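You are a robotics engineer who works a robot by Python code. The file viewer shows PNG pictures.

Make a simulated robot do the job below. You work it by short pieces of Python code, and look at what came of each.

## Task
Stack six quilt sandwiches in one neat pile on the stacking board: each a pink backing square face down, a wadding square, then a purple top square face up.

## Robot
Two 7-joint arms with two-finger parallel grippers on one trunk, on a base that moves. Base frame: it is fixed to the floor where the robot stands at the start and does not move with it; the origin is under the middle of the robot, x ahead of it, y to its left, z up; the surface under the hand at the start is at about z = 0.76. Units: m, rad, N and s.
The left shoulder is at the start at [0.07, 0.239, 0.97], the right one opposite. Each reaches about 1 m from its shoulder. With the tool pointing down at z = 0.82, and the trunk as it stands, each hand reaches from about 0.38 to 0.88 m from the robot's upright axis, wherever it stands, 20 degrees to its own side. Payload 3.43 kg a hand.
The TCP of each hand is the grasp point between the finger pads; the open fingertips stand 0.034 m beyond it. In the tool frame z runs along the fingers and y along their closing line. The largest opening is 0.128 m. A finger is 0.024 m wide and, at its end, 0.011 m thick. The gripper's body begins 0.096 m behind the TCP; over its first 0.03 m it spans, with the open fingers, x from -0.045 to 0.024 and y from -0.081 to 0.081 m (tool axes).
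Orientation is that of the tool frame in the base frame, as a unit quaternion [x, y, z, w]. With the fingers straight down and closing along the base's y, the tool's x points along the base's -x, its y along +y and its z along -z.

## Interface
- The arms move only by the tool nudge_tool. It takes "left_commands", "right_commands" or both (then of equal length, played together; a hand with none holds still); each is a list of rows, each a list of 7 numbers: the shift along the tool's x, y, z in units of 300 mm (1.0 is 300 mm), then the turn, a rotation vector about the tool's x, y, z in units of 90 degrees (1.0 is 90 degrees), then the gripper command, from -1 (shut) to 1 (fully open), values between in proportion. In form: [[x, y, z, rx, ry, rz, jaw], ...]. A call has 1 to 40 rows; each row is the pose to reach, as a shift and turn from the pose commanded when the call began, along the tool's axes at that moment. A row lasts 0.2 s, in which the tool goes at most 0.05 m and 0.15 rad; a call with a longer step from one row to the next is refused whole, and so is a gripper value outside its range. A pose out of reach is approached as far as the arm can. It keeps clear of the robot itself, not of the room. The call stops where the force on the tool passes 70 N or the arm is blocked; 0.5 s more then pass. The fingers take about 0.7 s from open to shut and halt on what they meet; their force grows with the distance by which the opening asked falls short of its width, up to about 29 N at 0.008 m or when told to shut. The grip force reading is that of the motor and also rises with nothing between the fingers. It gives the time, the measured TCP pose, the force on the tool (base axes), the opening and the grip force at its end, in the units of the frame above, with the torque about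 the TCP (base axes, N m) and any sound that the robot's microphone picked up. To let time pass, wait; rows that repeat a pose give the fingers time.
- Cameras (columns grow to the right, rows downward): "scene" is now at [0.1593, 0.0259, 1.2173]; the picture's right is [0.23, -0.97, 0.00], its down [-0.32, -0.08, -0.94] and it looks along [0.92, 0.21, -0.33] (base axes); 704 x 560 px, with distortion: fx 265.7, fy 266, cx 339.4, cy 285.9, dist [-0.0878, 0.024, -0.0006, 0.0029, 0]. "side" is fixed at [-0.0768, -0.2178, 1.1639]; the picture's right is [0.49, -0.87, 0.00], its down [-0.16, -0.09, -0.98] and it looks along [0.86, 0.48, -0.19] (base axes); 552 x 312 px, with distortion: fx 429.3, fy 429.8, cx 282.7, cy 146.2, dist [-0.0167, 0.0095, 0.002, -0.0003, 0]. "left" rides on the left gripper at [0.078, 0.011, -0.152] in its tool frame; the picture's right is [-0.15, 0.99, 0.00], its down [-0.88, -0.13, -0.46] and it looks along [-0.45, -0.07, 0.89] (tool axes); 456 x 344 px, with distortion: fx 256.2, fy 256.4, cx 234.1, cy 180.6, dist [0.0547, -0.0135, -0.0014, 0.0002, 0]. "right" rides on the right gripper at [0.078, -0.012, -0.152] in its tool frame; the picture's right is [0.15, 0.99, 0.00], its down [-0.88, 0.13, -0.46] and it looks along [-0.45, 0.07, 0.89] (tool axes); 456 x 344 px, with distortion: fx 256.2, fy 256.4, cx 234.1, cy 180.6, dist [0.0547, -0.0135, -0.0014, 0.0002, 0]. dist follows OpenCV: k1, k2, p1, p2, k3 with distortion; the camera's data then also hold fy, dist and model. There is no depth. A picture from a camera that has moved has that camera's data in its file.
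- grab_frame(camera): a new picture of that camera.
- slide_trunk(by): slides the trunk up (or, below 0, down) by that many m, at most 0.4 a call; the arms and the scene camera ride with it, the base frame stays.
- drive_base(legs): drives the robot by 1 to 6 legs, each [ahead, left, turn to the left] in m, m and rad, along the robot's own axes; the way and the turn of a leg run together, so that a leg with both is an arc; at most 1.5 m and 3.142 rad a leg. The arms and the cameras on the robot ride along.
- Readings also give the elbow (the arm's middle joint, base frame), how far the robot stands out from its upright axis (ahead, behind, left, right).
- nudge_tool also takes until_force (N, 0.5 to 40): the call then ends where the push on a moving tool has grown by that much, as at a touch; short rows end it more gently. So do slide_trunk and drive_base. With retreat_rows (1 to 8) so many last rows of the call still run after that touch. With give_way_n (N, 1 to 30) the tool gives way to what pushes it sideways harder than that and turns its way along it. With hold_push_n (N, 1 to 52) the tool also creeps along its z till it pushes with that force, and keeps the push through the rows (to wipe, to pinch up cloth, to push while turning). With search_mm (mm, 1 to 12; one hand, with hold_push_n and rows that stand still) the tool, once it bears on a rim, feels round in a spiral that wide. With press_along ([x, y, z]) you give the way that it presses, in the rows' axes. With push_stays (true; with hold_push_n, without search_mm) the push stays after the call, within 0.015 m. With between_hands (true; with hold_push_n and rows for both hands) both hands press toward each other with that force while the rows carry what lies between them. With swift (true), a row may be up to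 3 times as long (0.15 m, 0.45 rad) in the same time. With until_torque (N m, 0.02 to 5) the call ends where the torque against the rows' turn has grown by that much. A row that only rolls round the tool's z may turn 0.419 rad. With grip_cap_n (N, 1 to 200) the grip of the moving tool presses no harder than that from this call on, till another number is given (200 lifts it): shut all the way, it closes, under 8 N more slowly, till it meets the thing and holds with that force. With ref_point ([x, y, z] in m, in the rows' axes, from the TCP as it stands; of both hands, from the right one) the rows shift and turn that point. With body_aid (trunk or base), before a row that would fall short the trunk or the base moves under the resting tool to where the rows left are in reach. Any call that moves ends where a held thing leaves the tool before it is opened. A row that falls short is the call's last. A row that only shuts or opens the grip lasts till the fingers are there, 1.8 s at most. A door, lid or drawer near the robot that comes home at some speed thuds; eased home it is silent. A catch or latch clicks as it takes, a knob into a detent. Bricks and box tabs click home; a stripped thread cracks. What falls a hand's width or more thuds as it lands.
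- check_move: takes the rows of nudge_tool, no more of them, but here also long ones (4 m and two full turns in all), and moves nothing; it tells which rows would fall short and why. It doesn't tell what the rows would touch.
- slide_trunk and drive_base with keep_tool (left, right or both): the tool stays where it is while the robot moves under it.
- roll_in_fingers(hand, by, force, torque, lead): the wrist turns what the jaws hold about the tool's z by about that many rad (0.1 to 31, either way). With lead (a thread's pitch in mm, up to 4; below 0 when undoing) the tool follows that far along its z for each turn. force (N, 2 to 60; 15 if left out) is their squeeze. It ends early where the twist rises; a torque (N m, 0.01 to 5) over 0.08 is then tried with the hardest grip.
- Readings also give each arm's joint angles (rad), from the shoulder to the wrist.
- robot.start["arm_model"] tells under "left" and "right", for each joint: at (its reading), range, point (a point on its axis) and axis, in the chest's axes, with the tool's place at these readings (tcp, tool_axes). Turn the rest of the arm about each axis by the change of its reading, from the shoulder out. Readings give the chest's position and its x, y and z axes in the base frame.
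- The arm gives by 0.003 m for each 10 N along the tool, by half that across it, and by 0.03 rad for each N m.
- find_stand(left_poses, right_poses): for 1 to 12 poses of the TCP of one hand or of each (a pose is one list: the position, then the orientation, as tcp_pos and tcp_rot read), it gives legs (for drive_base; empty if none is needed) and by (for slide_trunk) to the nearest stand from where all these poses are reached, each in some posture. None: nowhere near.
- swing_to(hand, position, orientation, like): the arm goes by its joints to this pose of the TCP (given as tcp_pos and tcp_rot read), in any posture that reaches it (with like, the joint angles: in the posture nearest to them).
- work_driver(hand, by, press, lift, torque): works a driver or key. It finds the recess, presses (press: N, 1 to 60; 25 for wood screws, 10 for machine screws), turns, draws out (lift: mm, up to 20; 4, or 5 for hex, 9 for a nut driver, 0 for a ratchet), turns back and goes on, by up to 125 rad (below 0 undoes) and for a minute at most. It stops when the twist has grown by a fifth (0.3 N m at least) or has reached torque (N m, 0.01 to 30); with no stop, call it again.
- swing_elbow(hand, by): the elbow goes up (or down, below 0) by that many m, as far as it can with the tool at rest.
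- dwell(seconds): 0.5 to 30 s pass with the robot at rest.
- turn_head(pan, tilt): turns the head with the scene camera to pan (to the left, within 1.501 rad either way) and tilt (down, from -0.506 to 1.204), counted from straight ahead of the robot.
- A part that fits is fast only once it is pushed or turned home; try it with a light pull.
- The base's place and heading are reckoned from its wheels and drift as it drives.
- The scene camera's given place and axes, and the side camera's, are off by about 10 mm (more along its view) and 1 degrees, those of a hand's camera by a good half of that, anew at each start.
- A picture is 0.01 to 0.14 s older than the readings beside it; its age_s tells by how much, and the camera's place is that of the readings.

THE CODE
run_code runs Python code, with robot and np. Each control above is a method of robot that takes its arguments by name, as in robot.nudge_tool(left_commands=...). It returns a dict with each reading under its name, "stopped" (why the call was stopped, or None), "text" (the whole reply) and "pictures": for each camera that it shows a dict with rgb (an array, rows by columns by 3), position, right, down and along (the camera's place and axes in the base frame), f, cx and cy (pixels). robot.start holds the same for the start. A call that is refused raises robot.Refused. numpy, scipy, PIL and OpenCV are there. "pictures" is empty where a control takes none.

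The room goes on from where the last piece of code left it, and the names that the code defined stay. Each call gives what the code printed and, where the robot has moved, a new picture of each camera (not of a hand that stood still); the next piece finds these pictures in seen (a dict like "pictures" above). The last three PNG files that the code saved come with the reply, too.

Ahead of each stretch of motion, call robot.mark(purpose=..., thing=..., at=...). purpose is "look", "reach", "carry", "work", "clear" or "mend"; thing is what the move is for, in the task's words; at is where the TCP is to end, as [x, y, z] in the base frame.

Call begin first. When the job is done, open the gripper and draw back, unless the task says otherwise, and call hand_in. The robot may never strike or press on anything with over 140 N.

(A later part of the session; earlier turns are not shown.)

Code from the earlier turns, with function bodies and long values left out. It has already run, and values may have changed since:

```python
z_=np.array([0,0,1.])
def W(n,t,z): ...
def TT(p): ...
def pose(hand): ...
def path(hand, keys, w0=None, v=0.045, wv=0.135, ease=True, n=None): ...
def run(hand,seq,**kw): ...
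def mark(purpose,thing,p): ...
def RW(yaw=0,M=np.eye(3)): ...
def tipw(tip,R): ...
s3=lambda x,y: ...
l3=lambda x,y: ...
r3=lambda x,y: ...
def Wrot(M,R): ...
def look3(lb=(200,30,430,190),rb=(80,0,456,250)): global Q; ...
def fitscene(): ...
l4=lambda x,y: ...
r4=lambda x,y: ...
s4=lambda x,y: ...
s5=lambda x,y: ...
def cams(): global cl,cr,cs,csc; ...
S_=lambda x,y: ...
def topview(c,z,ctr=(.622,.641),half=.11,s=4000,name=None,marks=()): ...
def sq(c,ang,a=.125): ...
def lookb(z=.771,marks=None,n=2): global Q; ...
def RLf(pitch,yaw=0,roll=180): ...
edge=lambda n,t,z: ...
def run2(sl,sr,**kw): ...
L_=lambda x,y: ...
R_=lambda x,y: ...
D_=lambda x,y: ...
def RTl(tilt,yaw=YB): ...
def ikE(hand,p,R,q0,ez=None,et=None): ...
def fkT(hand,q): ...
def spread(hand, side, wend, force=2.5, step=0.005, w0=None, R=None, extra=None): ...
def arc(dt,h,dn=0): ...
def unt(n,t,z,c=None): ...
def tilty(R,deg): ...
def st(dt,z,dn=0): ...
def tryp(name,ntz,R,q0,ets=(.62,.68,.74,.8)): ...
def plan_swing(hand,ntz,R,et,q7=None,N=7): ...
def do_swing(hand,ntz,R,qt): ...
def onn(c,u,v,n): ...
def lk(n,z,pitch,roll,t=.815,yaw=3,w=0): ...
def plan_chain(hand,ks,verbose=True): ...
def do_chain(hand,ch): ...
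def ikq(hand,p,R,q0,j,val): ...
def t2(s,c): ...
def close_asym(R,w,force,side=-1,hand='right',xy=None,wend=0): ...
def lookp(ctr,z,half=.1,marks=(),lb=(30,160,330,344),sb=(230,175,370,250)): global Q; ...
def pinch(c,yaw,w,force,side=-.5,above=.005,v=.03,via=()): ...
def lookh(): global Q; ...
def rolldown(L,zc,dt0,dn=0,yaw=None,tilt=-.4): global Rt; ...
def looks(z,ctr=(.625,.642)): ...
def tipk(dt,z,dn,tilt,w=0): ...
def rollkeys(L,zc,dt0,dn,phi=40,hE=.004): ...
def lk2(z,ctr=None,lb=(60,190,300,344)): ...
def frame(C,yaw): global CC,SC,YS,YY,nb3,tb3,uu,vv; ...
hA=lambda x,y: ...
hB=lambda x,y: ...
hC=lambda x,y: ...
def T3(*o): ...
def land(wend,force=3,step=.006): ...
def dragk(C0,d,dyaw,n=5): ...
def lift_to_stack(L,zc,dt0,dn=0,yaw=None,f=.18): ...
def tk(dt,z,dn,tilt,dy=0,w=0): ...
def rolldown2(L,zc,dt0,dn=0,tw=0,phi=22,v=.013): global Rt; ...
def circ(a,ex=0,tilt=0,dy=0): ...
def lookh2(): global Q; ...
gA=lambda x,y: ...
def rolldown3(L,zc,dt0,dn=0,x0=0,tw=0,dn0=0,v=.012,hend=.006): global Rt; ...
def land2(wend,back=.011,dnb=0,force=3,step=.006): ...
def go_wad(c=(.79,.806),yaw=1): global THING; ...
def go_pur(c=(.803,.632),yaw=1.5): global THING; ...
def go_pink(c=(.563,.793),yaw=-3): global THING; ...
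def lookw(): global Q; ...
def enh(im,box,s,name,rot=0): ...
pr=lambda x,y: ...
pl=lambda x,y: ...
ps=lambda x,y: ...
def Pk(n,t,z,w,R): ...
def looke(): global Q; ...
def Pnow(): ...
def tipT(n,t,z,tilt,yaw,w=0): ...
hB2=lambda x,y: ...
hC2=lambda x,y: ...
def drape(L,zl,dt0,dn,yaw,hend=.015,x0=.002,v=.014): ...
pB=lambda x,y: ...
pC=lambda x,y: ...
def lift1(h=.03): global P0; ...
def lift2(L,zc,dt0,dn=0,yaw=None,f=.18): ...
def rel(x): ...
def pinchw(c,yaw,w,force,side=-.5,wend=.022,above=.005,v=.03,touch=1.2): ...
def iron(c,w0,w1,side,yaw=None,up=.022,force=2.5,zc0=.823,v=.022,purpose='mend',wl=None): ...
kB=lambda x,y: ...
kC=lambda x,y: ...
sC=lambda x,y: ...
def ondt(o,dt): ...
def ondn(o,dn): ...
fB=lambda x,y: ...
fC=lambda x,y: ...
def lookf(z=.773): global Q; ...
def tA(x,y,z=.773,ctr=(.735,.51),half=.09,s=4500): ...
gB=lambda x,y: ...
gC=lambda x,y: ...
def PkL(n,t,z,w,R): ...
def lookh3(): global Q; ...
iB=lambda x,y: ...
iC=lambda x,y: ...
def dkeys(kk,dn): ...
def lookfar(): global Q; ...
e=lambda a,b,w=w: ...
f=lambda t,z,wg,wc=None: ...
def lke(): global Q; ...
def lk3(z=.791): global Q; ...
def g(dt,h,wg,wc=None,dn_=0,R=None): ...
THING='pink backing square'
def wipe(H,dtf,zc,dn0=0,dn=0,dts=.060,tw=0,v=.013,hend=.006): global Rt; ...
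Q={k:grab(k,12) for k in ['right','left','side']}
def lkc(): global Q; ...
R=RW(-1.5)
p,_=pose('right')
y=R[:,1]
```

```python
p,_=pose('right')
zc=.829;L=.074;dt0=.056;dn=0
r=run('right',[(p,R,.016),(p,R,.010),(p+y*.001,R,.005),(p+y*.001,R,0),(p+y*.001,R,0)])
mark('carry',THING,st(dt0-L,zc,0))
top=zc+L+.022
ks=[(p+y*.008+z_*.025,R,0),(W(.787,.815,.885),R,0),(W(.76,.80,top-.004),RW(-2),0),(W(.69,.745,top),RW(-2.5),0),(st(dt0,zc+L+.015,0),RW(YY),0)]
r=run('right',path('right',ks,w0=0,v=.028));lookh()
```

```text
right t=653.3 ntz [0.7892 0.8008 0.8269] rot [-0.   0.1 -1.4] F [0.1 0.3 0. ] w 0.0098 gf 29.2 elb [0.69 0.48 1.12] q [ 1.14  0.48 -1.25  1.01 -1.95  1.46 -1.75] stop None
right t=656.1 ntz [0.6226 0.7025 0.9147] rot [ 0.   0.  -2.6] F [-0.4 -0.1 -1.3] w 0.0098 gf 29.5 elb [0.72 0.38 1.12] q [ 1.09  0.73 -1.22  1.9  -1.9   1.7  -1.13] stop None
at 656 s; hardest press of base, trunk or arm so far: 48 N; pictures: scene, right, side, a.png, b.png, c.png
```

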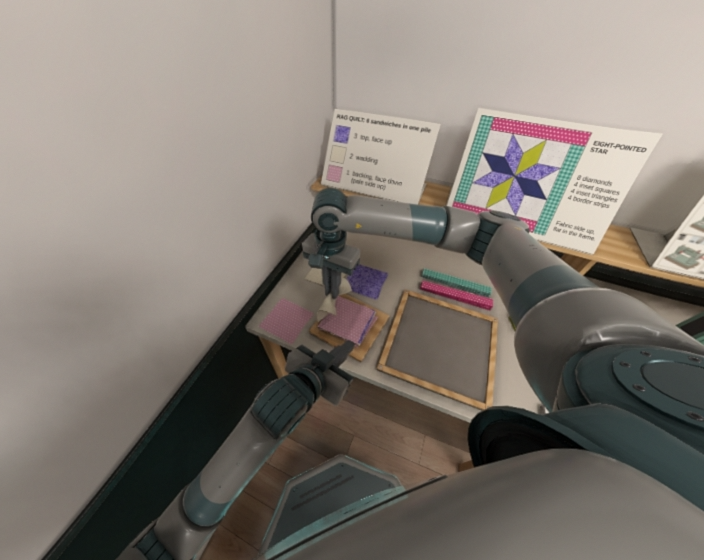

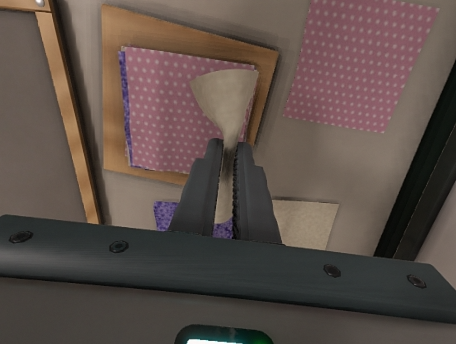

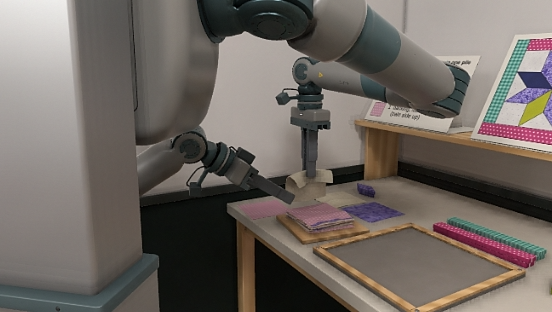

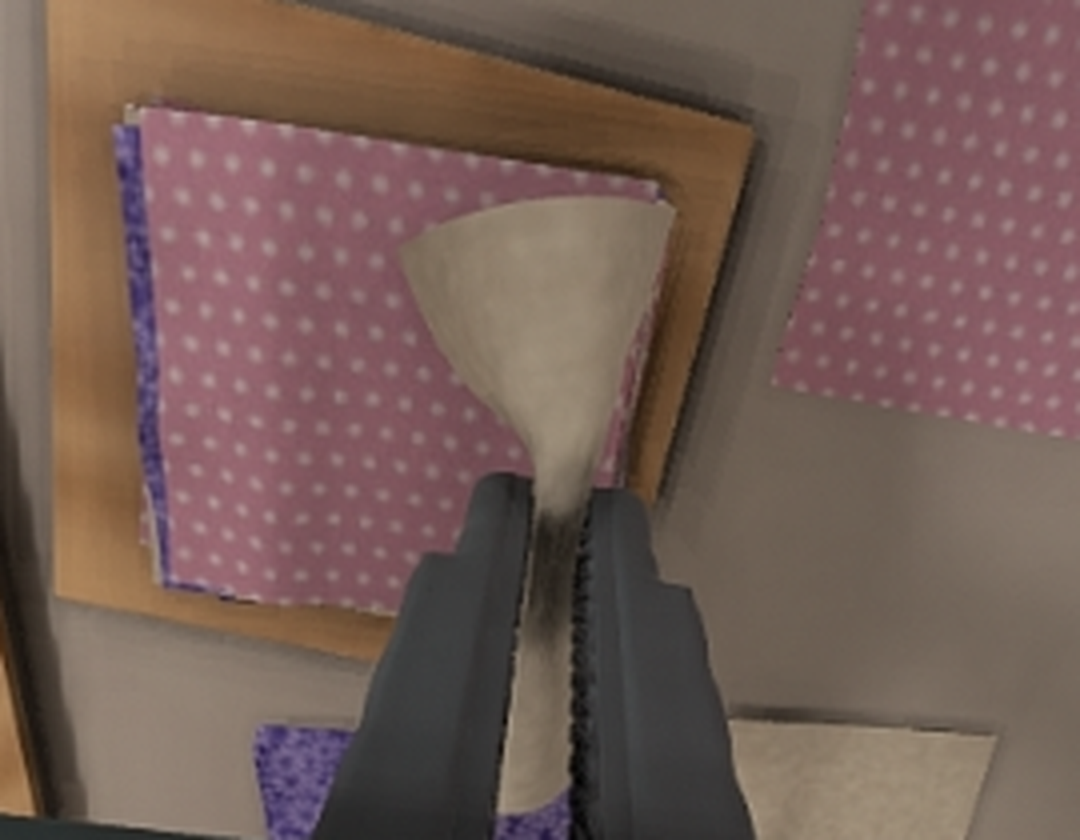

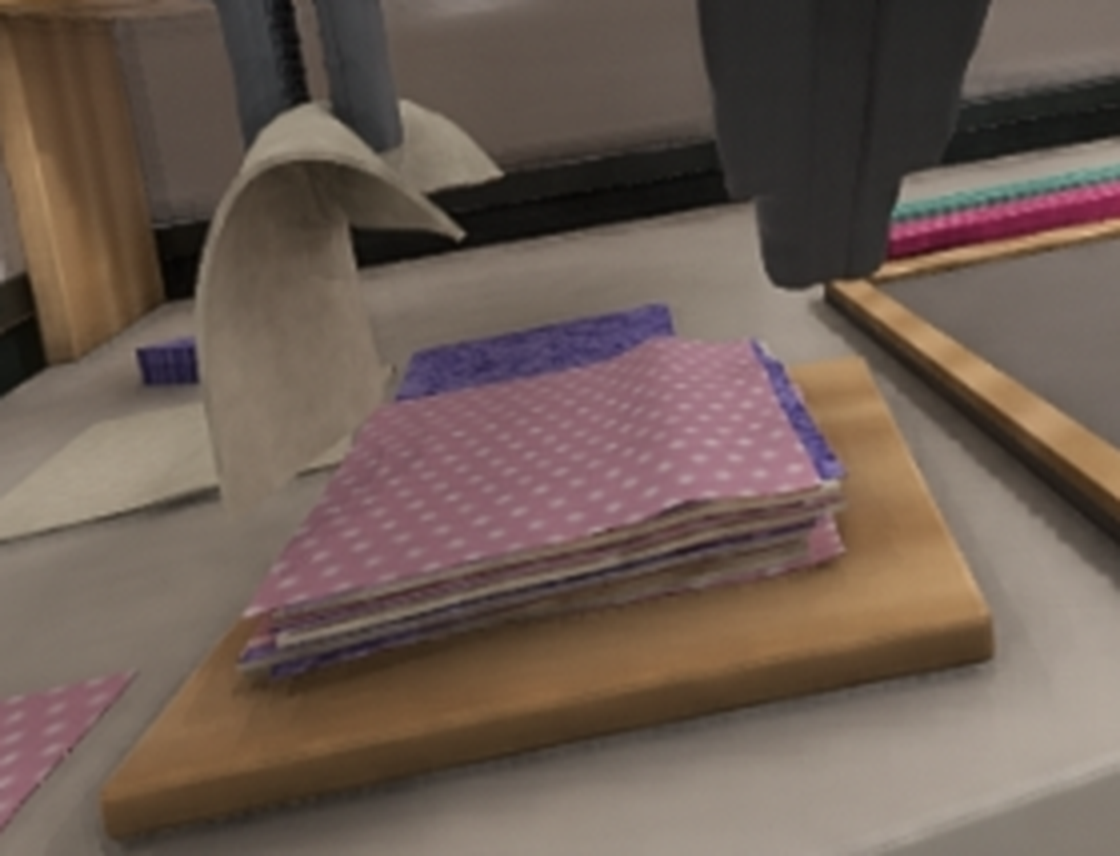

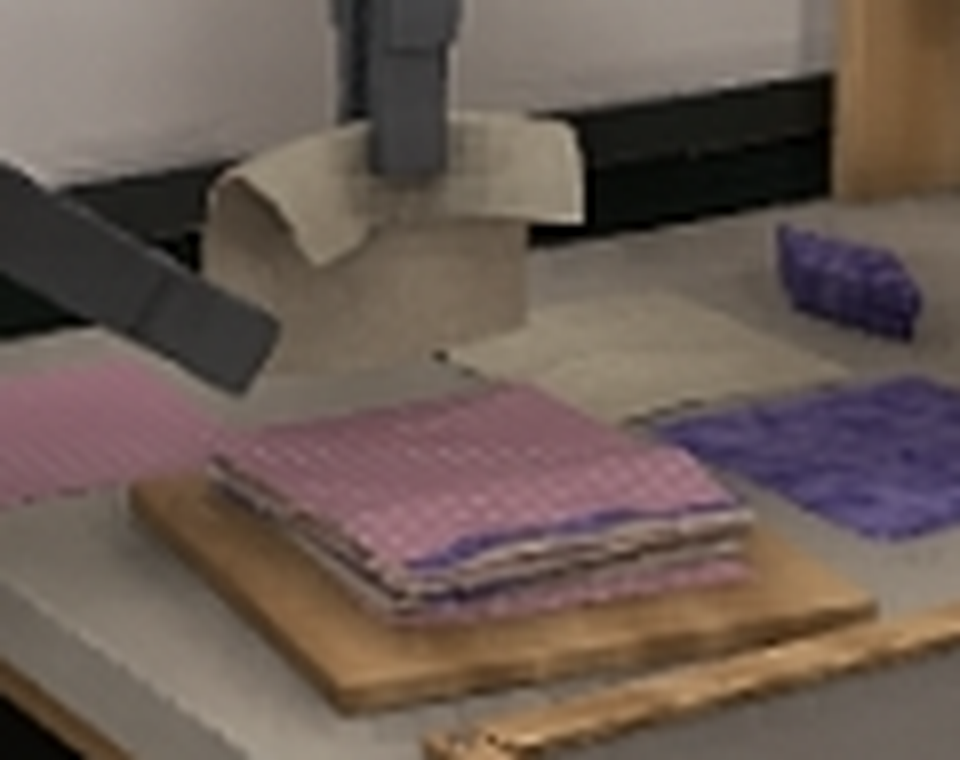

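```python
print('bottom near',rel(T3(hA(672,205),hB(228,515))))
print('bottom far',rel(T3(hB(382,398),hC(527,322))))
print('flap near',rel(T3(hA(398,250),hB(463,238),hC(320,266))))
print('flap far',rel(T3(hB(503,175),hC(584,221))))
print('pink NL',rel(T3(hA(657,182),hB(243,613),hC(210,445))))
print('pink NR',rel(T3(hA(140,106),hB(822,482),hC(400,562))))
print('pink FR',rel(T3(hA(168,582),hB(750,342),hC(735,503))))
print('tip',rel(TT(pose('right')[0])-z_*.034))
for x,y in [(280,376),(350,368),(440,348),(527,322)]:
    print(x,y,[rel(ondt(hC(x,y),d)) for d in (.06,.07)])
for x,y in [(380,224),(420,222),(480,222)]:
    print(x,y,[rel(ondt(hC(x,y),d)) for d in (.04,.048)])
enh(Q['left']['rgb'],(50,130,160,280),7,'b.png',180);enh(Q['side']['rgb'],(275,160,345,215),14,'c.png')
```

```text
[0.5671 0.7201 0.8122] [0.0014, 0.0014]
bottom near (np.float64(-0.0582), np.float64(0.0685), np.float64(0.8122))
[0.6865 0.7135 0.8047] [0.0072, 0.0072]
bottom far (np.float64(0.0614), np.float64(0.0675), np.float64(0.8047))
[0.5762 0.6654 0.8612] [0.0015, 0.0016, 0.0008]
flap near (np.float64(-0.0466), np.float64(0.0142), np.float64(0.8612))
[0.6738 0.6614 0.8637] [0.0012, 0.0012]
flap far (np.float64(0.0511), np.float64(0.0148), np.float64(0.8637))
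[0.5641 0.7184 0.7908] [0.0012, 0.001, 0.0012]
pink NL (np.float64(-0.0611), np.float64(0.0666), np.float64(0.7908))
[0.5593 0.5938 0.7912] [0.0025, 0.002, 0.001]
pink NR (np.float64(-0.0601), np.float64(-0.0581), np.float64(0.7912))
[0.6812 0.5895 0.7896] [0.0002, 0.0021, 0.0021]
pink FR (np.float64(0.0619), np.float64(-0.0566), np.float64(0.7896))
tip (np.float64(-0.0019), np.float64(0.0535), np.float64(0.8807))
280 376 [(np.float64(-0.0375), np.float64(0.06), np.float64(0.8114)), (np.float64(-0.0324), np.float64(0.07), np.float64(0.8076))]
350 368 [(np.float64(-0.0113), np.float64(0.06), np.float64(0.8099)), (np.float64(-0.0059), np.float64(0.07), np.float64(0.8061))]
440 348 [(np.float64(0.0231), np.float64(0.06), np.float64(0.8112)), (np.float64(0.0289), np.float64(0.07), np.float64(0.8075))]
527 322 [(np.float64(0.0572), np.float64(0.06), np.float64(0.815)), (np.float64(0.0634), np.float64(0.07), np.float64(0.8113))]
380 224 [(np.float64(-0.0105), np.float64(0.04), np.float64(0.8641)), (np.float64(-0.006), np.float64(0.048), np.float64(0.8615))]
420 222 [(np.float64(0.0044), np.float64(0.04), np.float64(0.8626)), (np.float64(0.009), np.float64(0.048), np.float64(0.86))]
480 222 [(np.float64(0.0271), np.float64(0.04), np.float64(0.8594)), (np.float64(0.0318), np.float64(0.048), np.float64(0.8567))]
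at 656 s; hardest press of base, trunk or arm so far: 48 N; pictures: b.png, c.png
```

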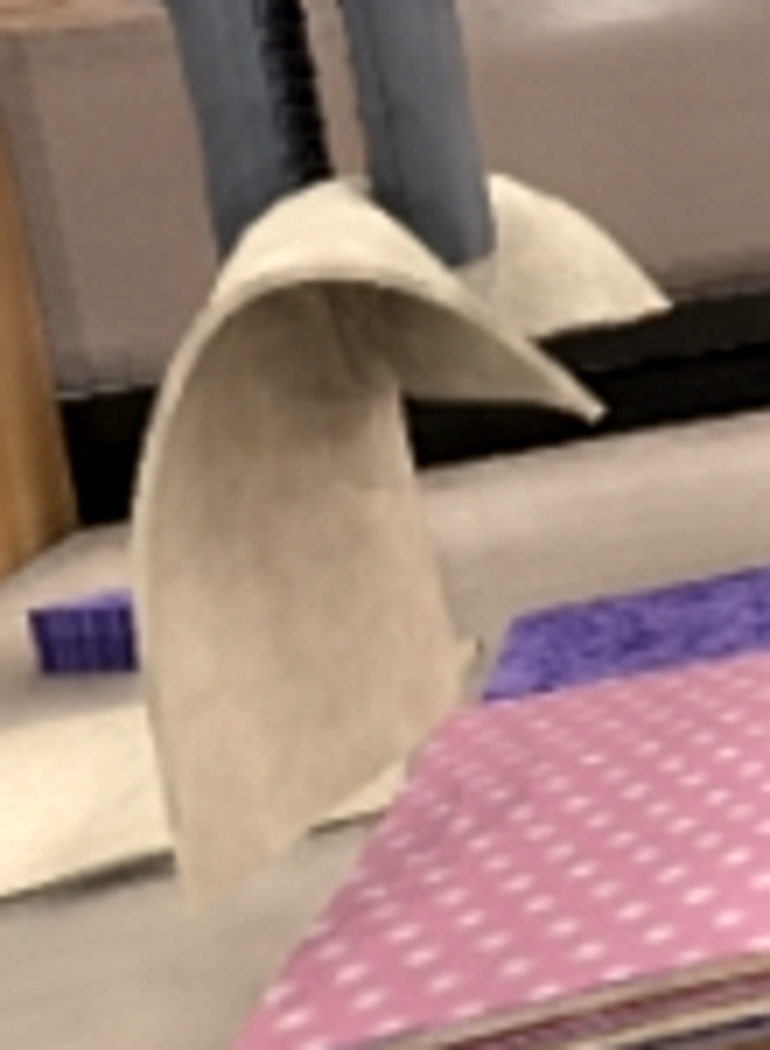

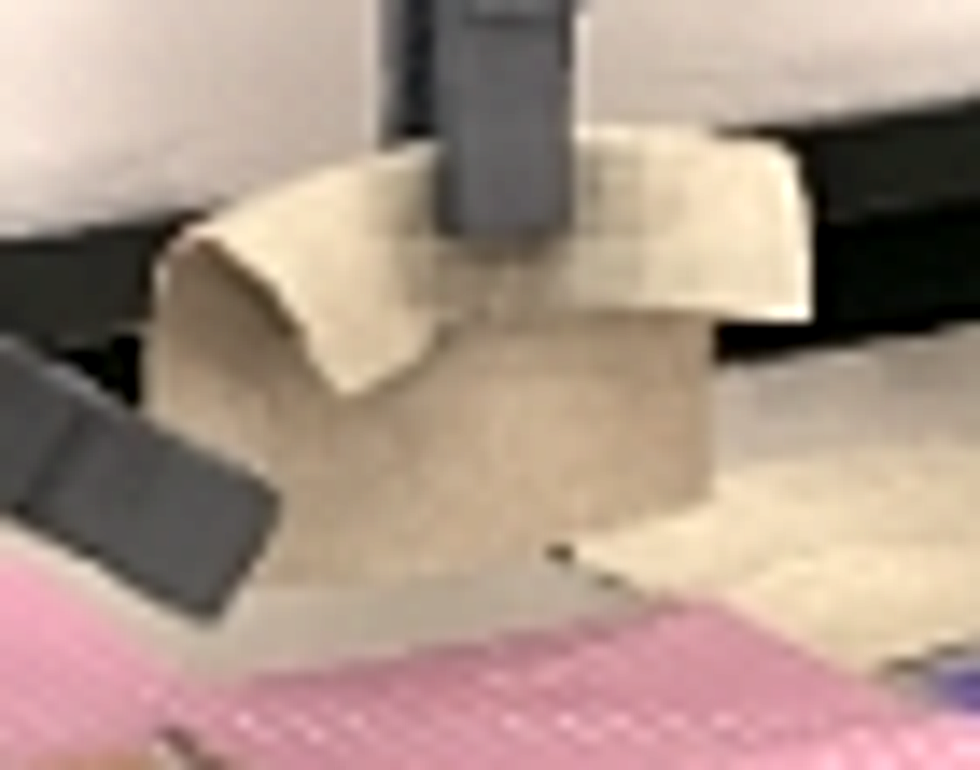

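```python
zs=zc-.034;e0=.0595
kk=[(.0125,.076,0),(.014,.0695,0),(.030,.0635,0),(.048,.052,3),(.062,.037,8),(.071,.024,12),(.0735,.016,12),(.0715,.009,7)]
Rt=tilty(RW(YY),-.4)
mark('carry',THING,st(e0-.072,zc,-.002))
r=run('right',path('right',[tk(e0-x,zs+h,-.002,ti) for x,h,ti in kk],w0=0,v=.012,wv=.07));lkc()
```

```text
right t=659.3 ntz [0.6196 0.6419 0.8387] rot [-6.9 -0.1 -2.6] F [ 0.2 -0.5  0.4] w 0.0095 gf 29.5 elb [0.71 0.35 1.09] q [ 0.98  0.78 -1.3   1.91 -1.96  1.67 -1.14] stop None
at 659 s; hardest press of base, trunk or arm so far: 48 N; pictures: scene, right, side, a.png, b.png, c.png
```

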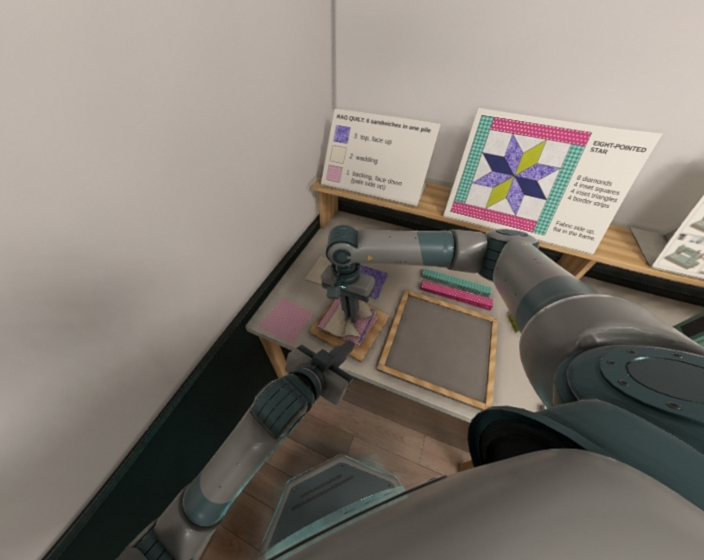

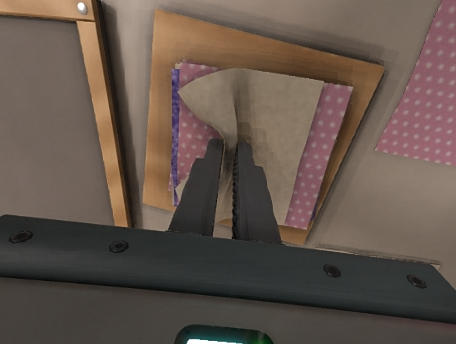

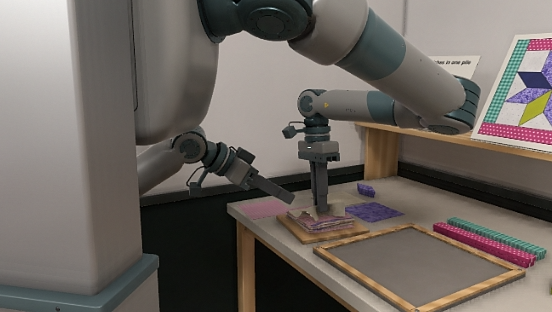

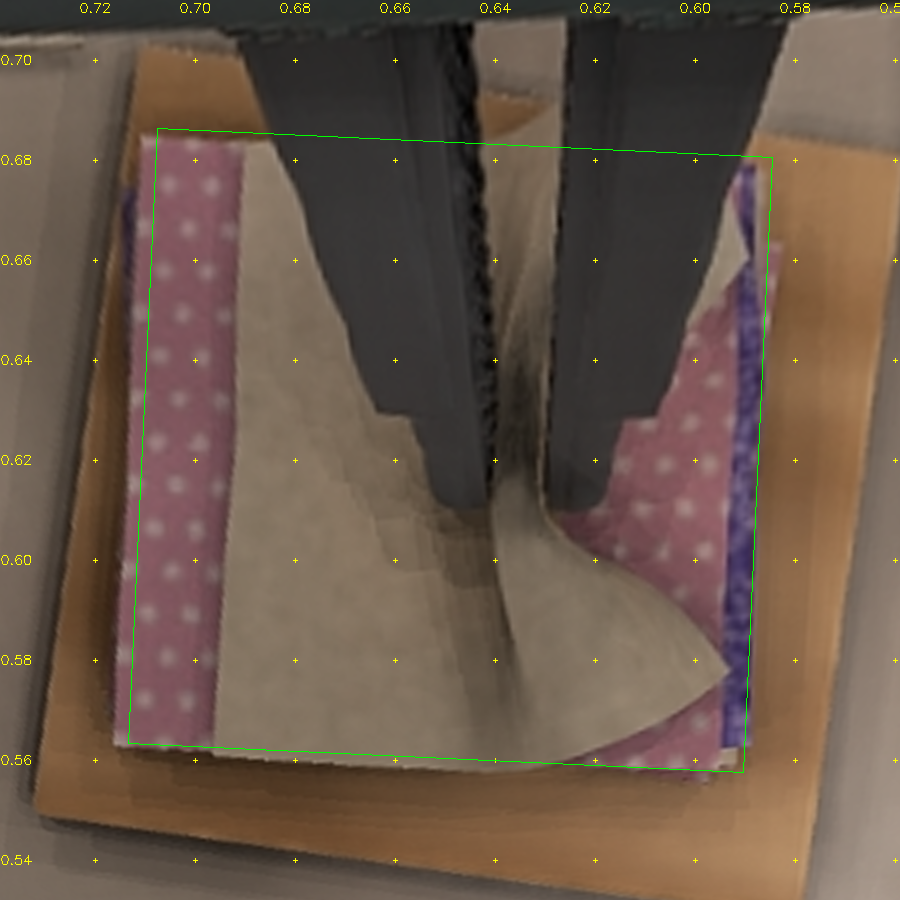

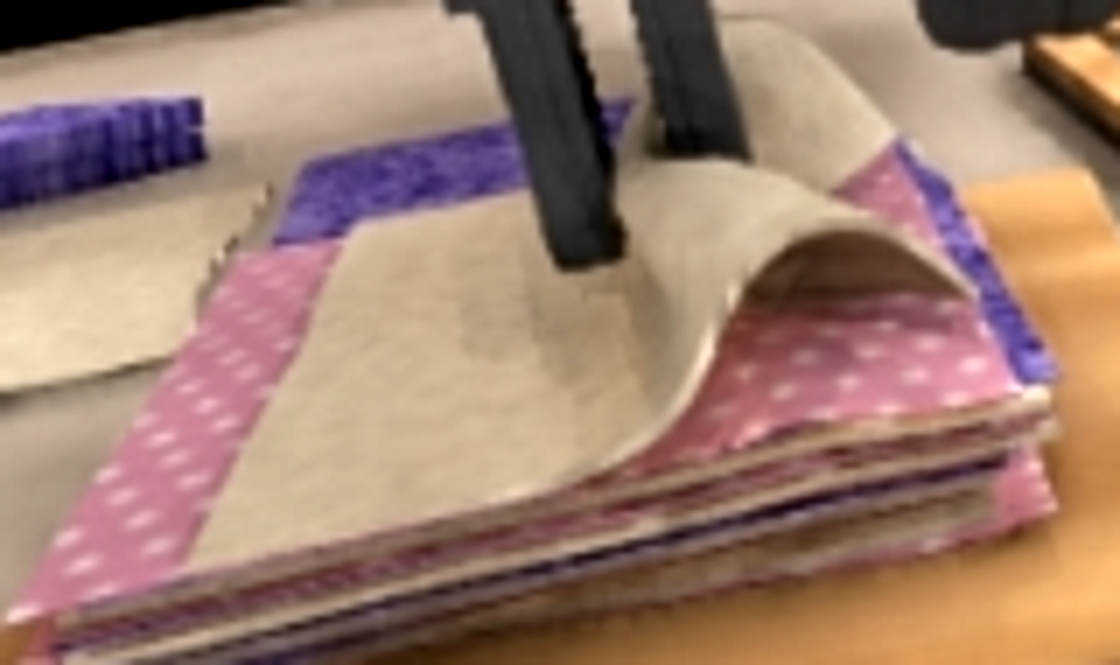

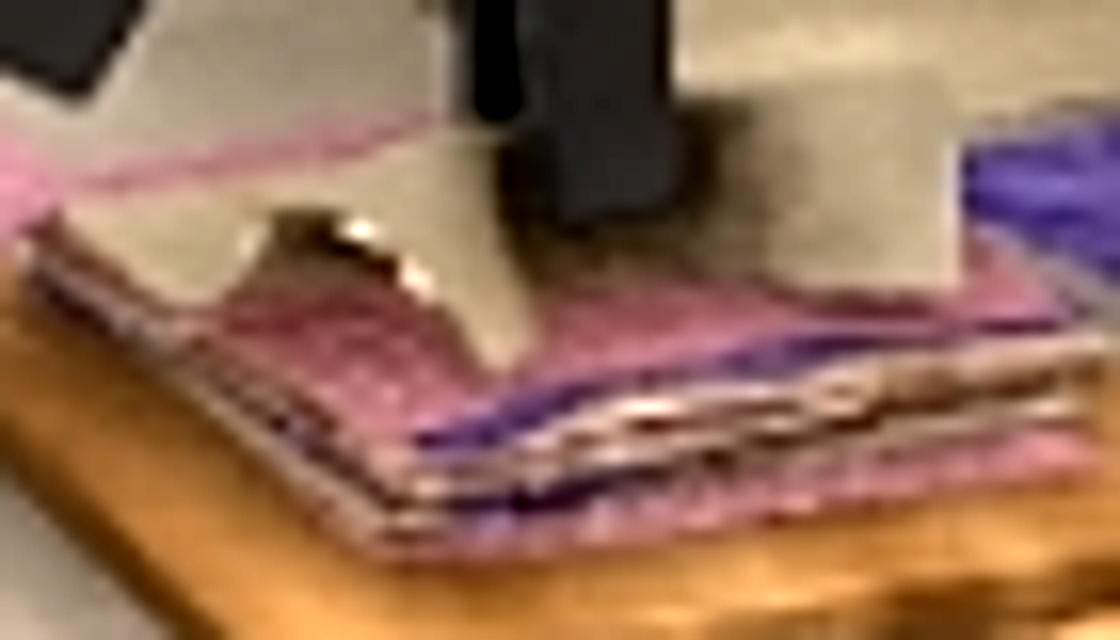

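```python
tp=rel(TT(pose('right')[0]+pose('right')[1][:,2]*.034));print(tp)
mark('carry',THING,st(tp[1]+.013,zc,-.001))
r=run('right',path('right',[tk(tp[1]+.006,zs+.010,-.001,4),tk(tp[1]+.013,zs+.008,-.001,0)],w0=0,v=.005,wv=.05));lkc()
```

```text
(np.float64(-0.0019), np.float64(-0.0113), np.float64(0.8049))
right t=660.5 ntz [0.6219 0.6503 0.8365] rot [-0.4  0.  -2.7] F [-0.2 -0.8  0.4] w 0.0098 gf 29.3 elb [0.72 0.32 1.09] q [ 0.95  0.82 -1.28  1.95 -2.02  1.56 -1.15] stop None
at 661 s; hardest press of base, trunk or arm so far: 48 N; pictures: scene, right, side, a.png, b.png, c.png
```

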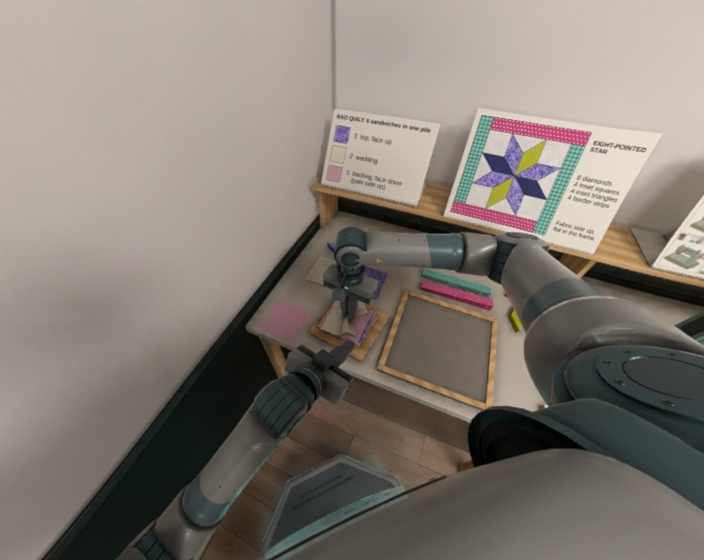

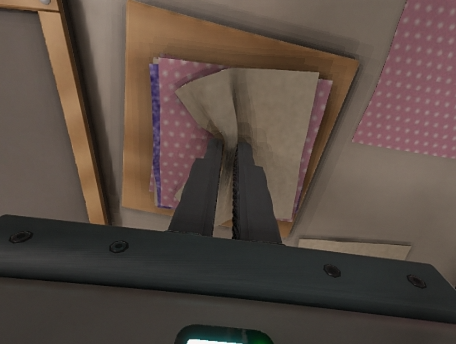

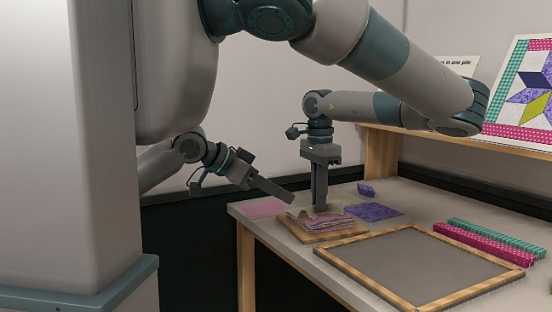

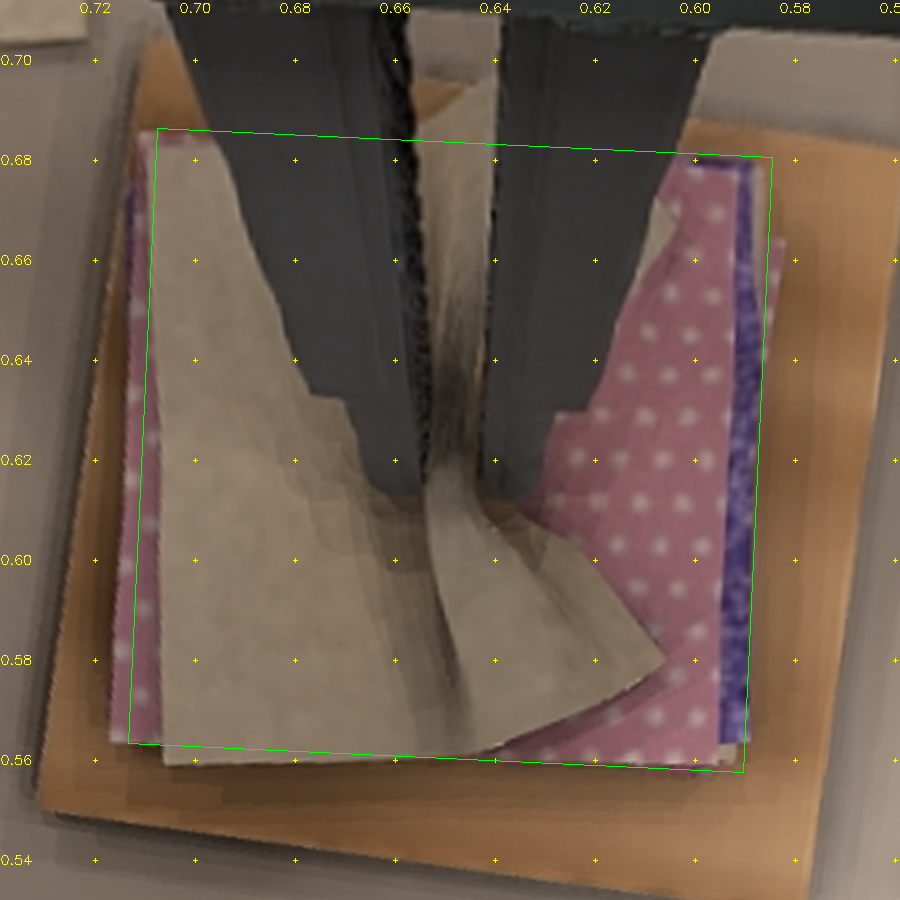

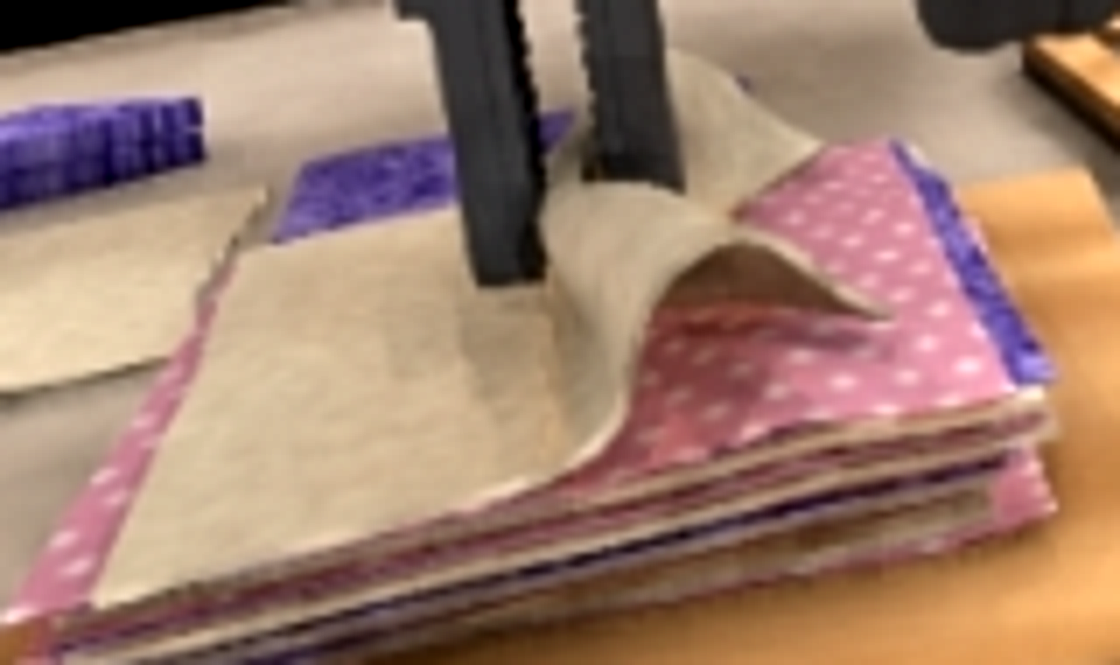

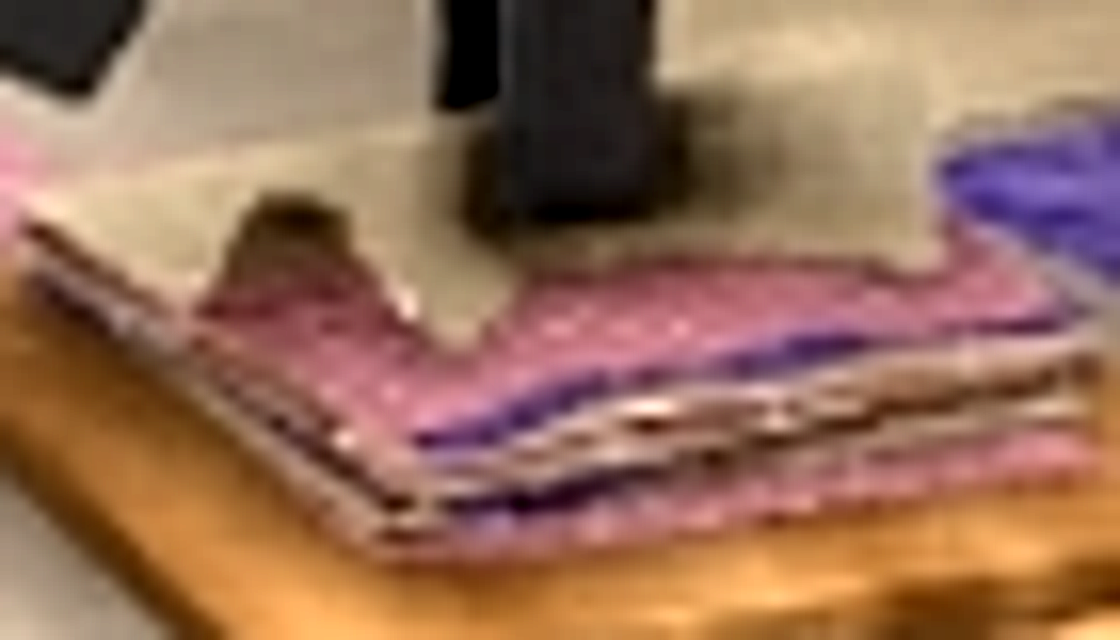

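```python
p,_=pose('right');Rt=tilty(RW(YY-3),-.4)
r=run('right',[(p-z_*.002-Rt[:,1]*.0005,tilty(RW(YY-1.5),-.4),0),(p-z_*.004-Rt[:,1]*.001,Rt,0)])
zc=.829
r=land2(.046,back=.002);lkc()
```

```text
right t=661.4 ntz [0.6215 0.6493 0.832 ] rot [-0.1  0.2 -5.9] F [-0.2 -0.2  0.2] w 0.0098 gf 29.0 elb [0.71 0.32 1.09] q [ 0.94  0.82 -1.27  1.94 -2.02  1.56 -1.1 ] stop None
right t=662.5 ntz [0.6223 0.6497 0.8281] rot [-0.1  0.3 -5.9] F [-0.3  0.6  1.1] w 0.0098 gf 28.8 elb [0.71 0.33 1.09] q [ 0.93  0.82 -1.27  1.93 -2.03  1.55 -1.1 ] stop stopped in row 1 (right hand): the force on the tool changed by as much as was asked; the commanded pose now lies on the row's line, as far along as the tool got
contact 0.8281 expected 0.829
right t=665.3 ntz [0.6199 0.6335 0.8274] rot [-0.4 -0.2 -5.6] F [ 0.3 -0.1  3.6] w 0.0454 gf 0.1 elb [0.72 0.31 1.09] q [ 0.92  0.85 -1.28  1.98 -2.04  1.55 -1.09] stop None
at 665 s; hardest press of base, trunk or arm so far: 48 N; pictures: scene, right, side, a.png, b.png, c.png
```

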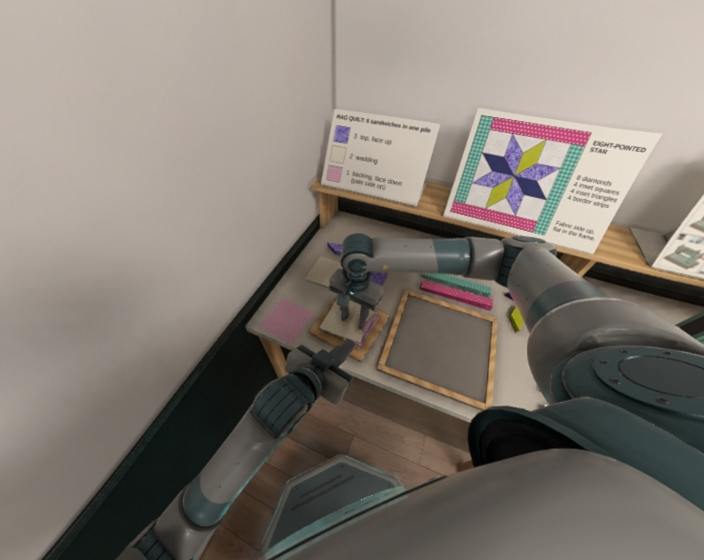

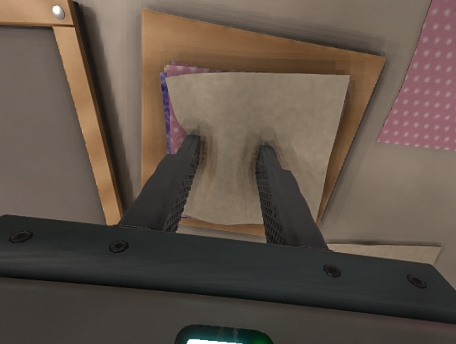

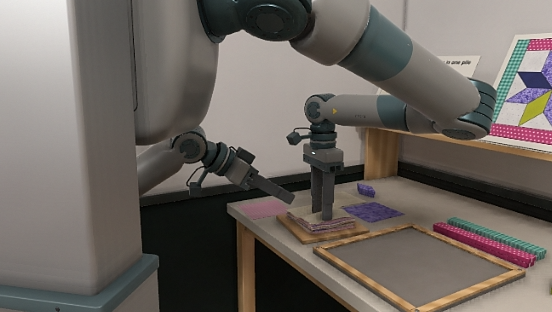

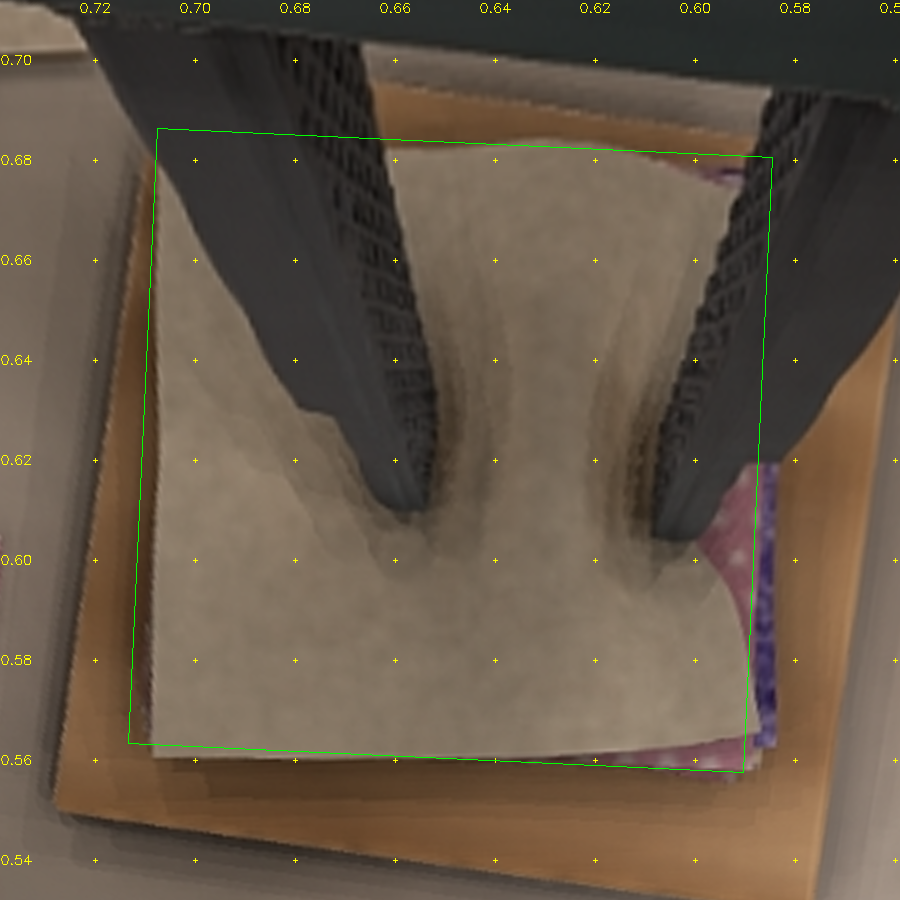

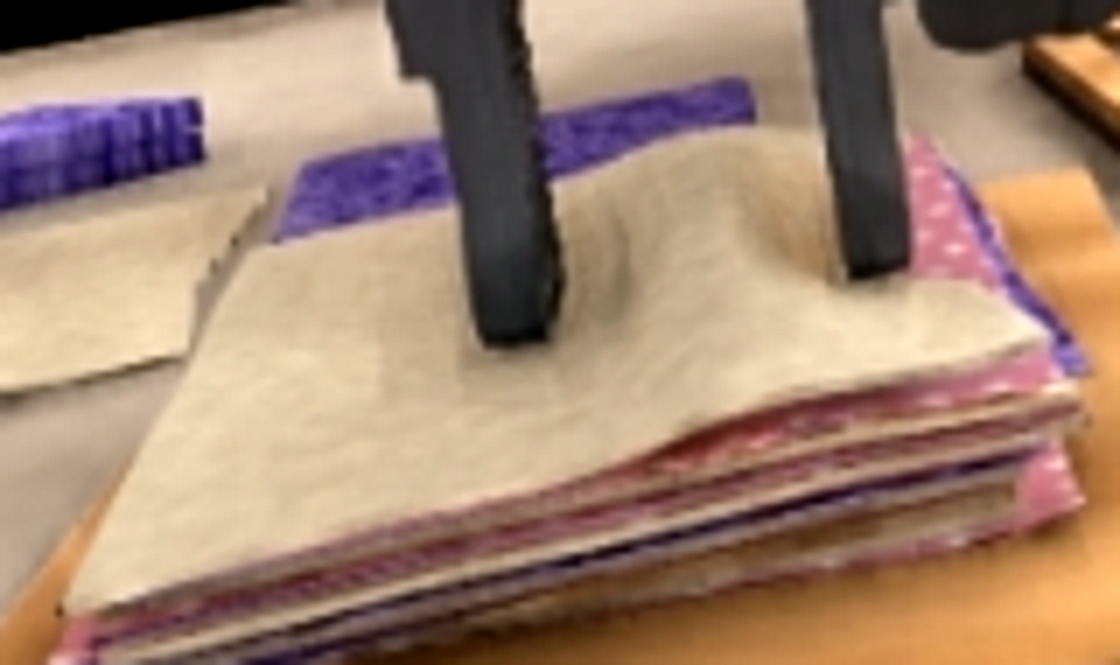

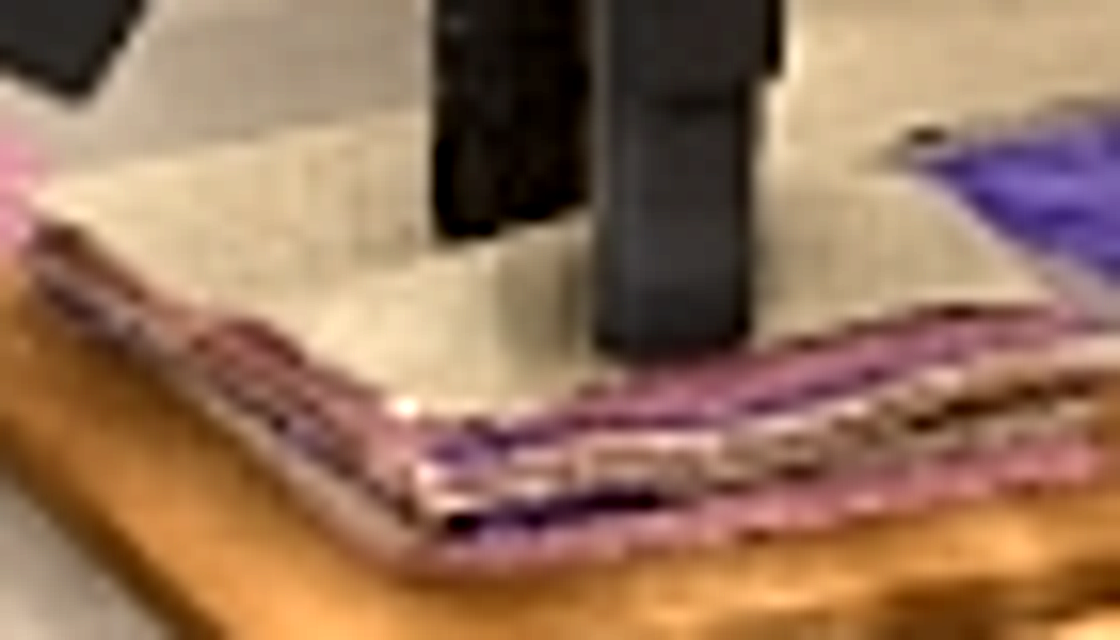

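```python
p,_=pose('right');y=Rt[:,1]
r=run('right',[(p-y*.002,Rt,.0505),(p-y*.0045,Rt,.055),(p-y*.005,Rt,.057),(p-y*.004,Rt,.057)],hold_push_n=2.2);lkc()
```

```text
right t=667.0 ntz [0.6199 0.6295 0.8272] rot [-0.2 -0.1 -5.6] F [-0.4  1.2  2.5] w 0.0573 gf 0.6 elb [0.72 0.31 1.09] q [ 0.92  0.86 -1.28  1.99 -2.04  1.54 -1.09] stop None
at 667 s; hardest press of base, trunk or arm so far: 48 N; pictures: scene, right, side, a.png, b.png, c.png
```

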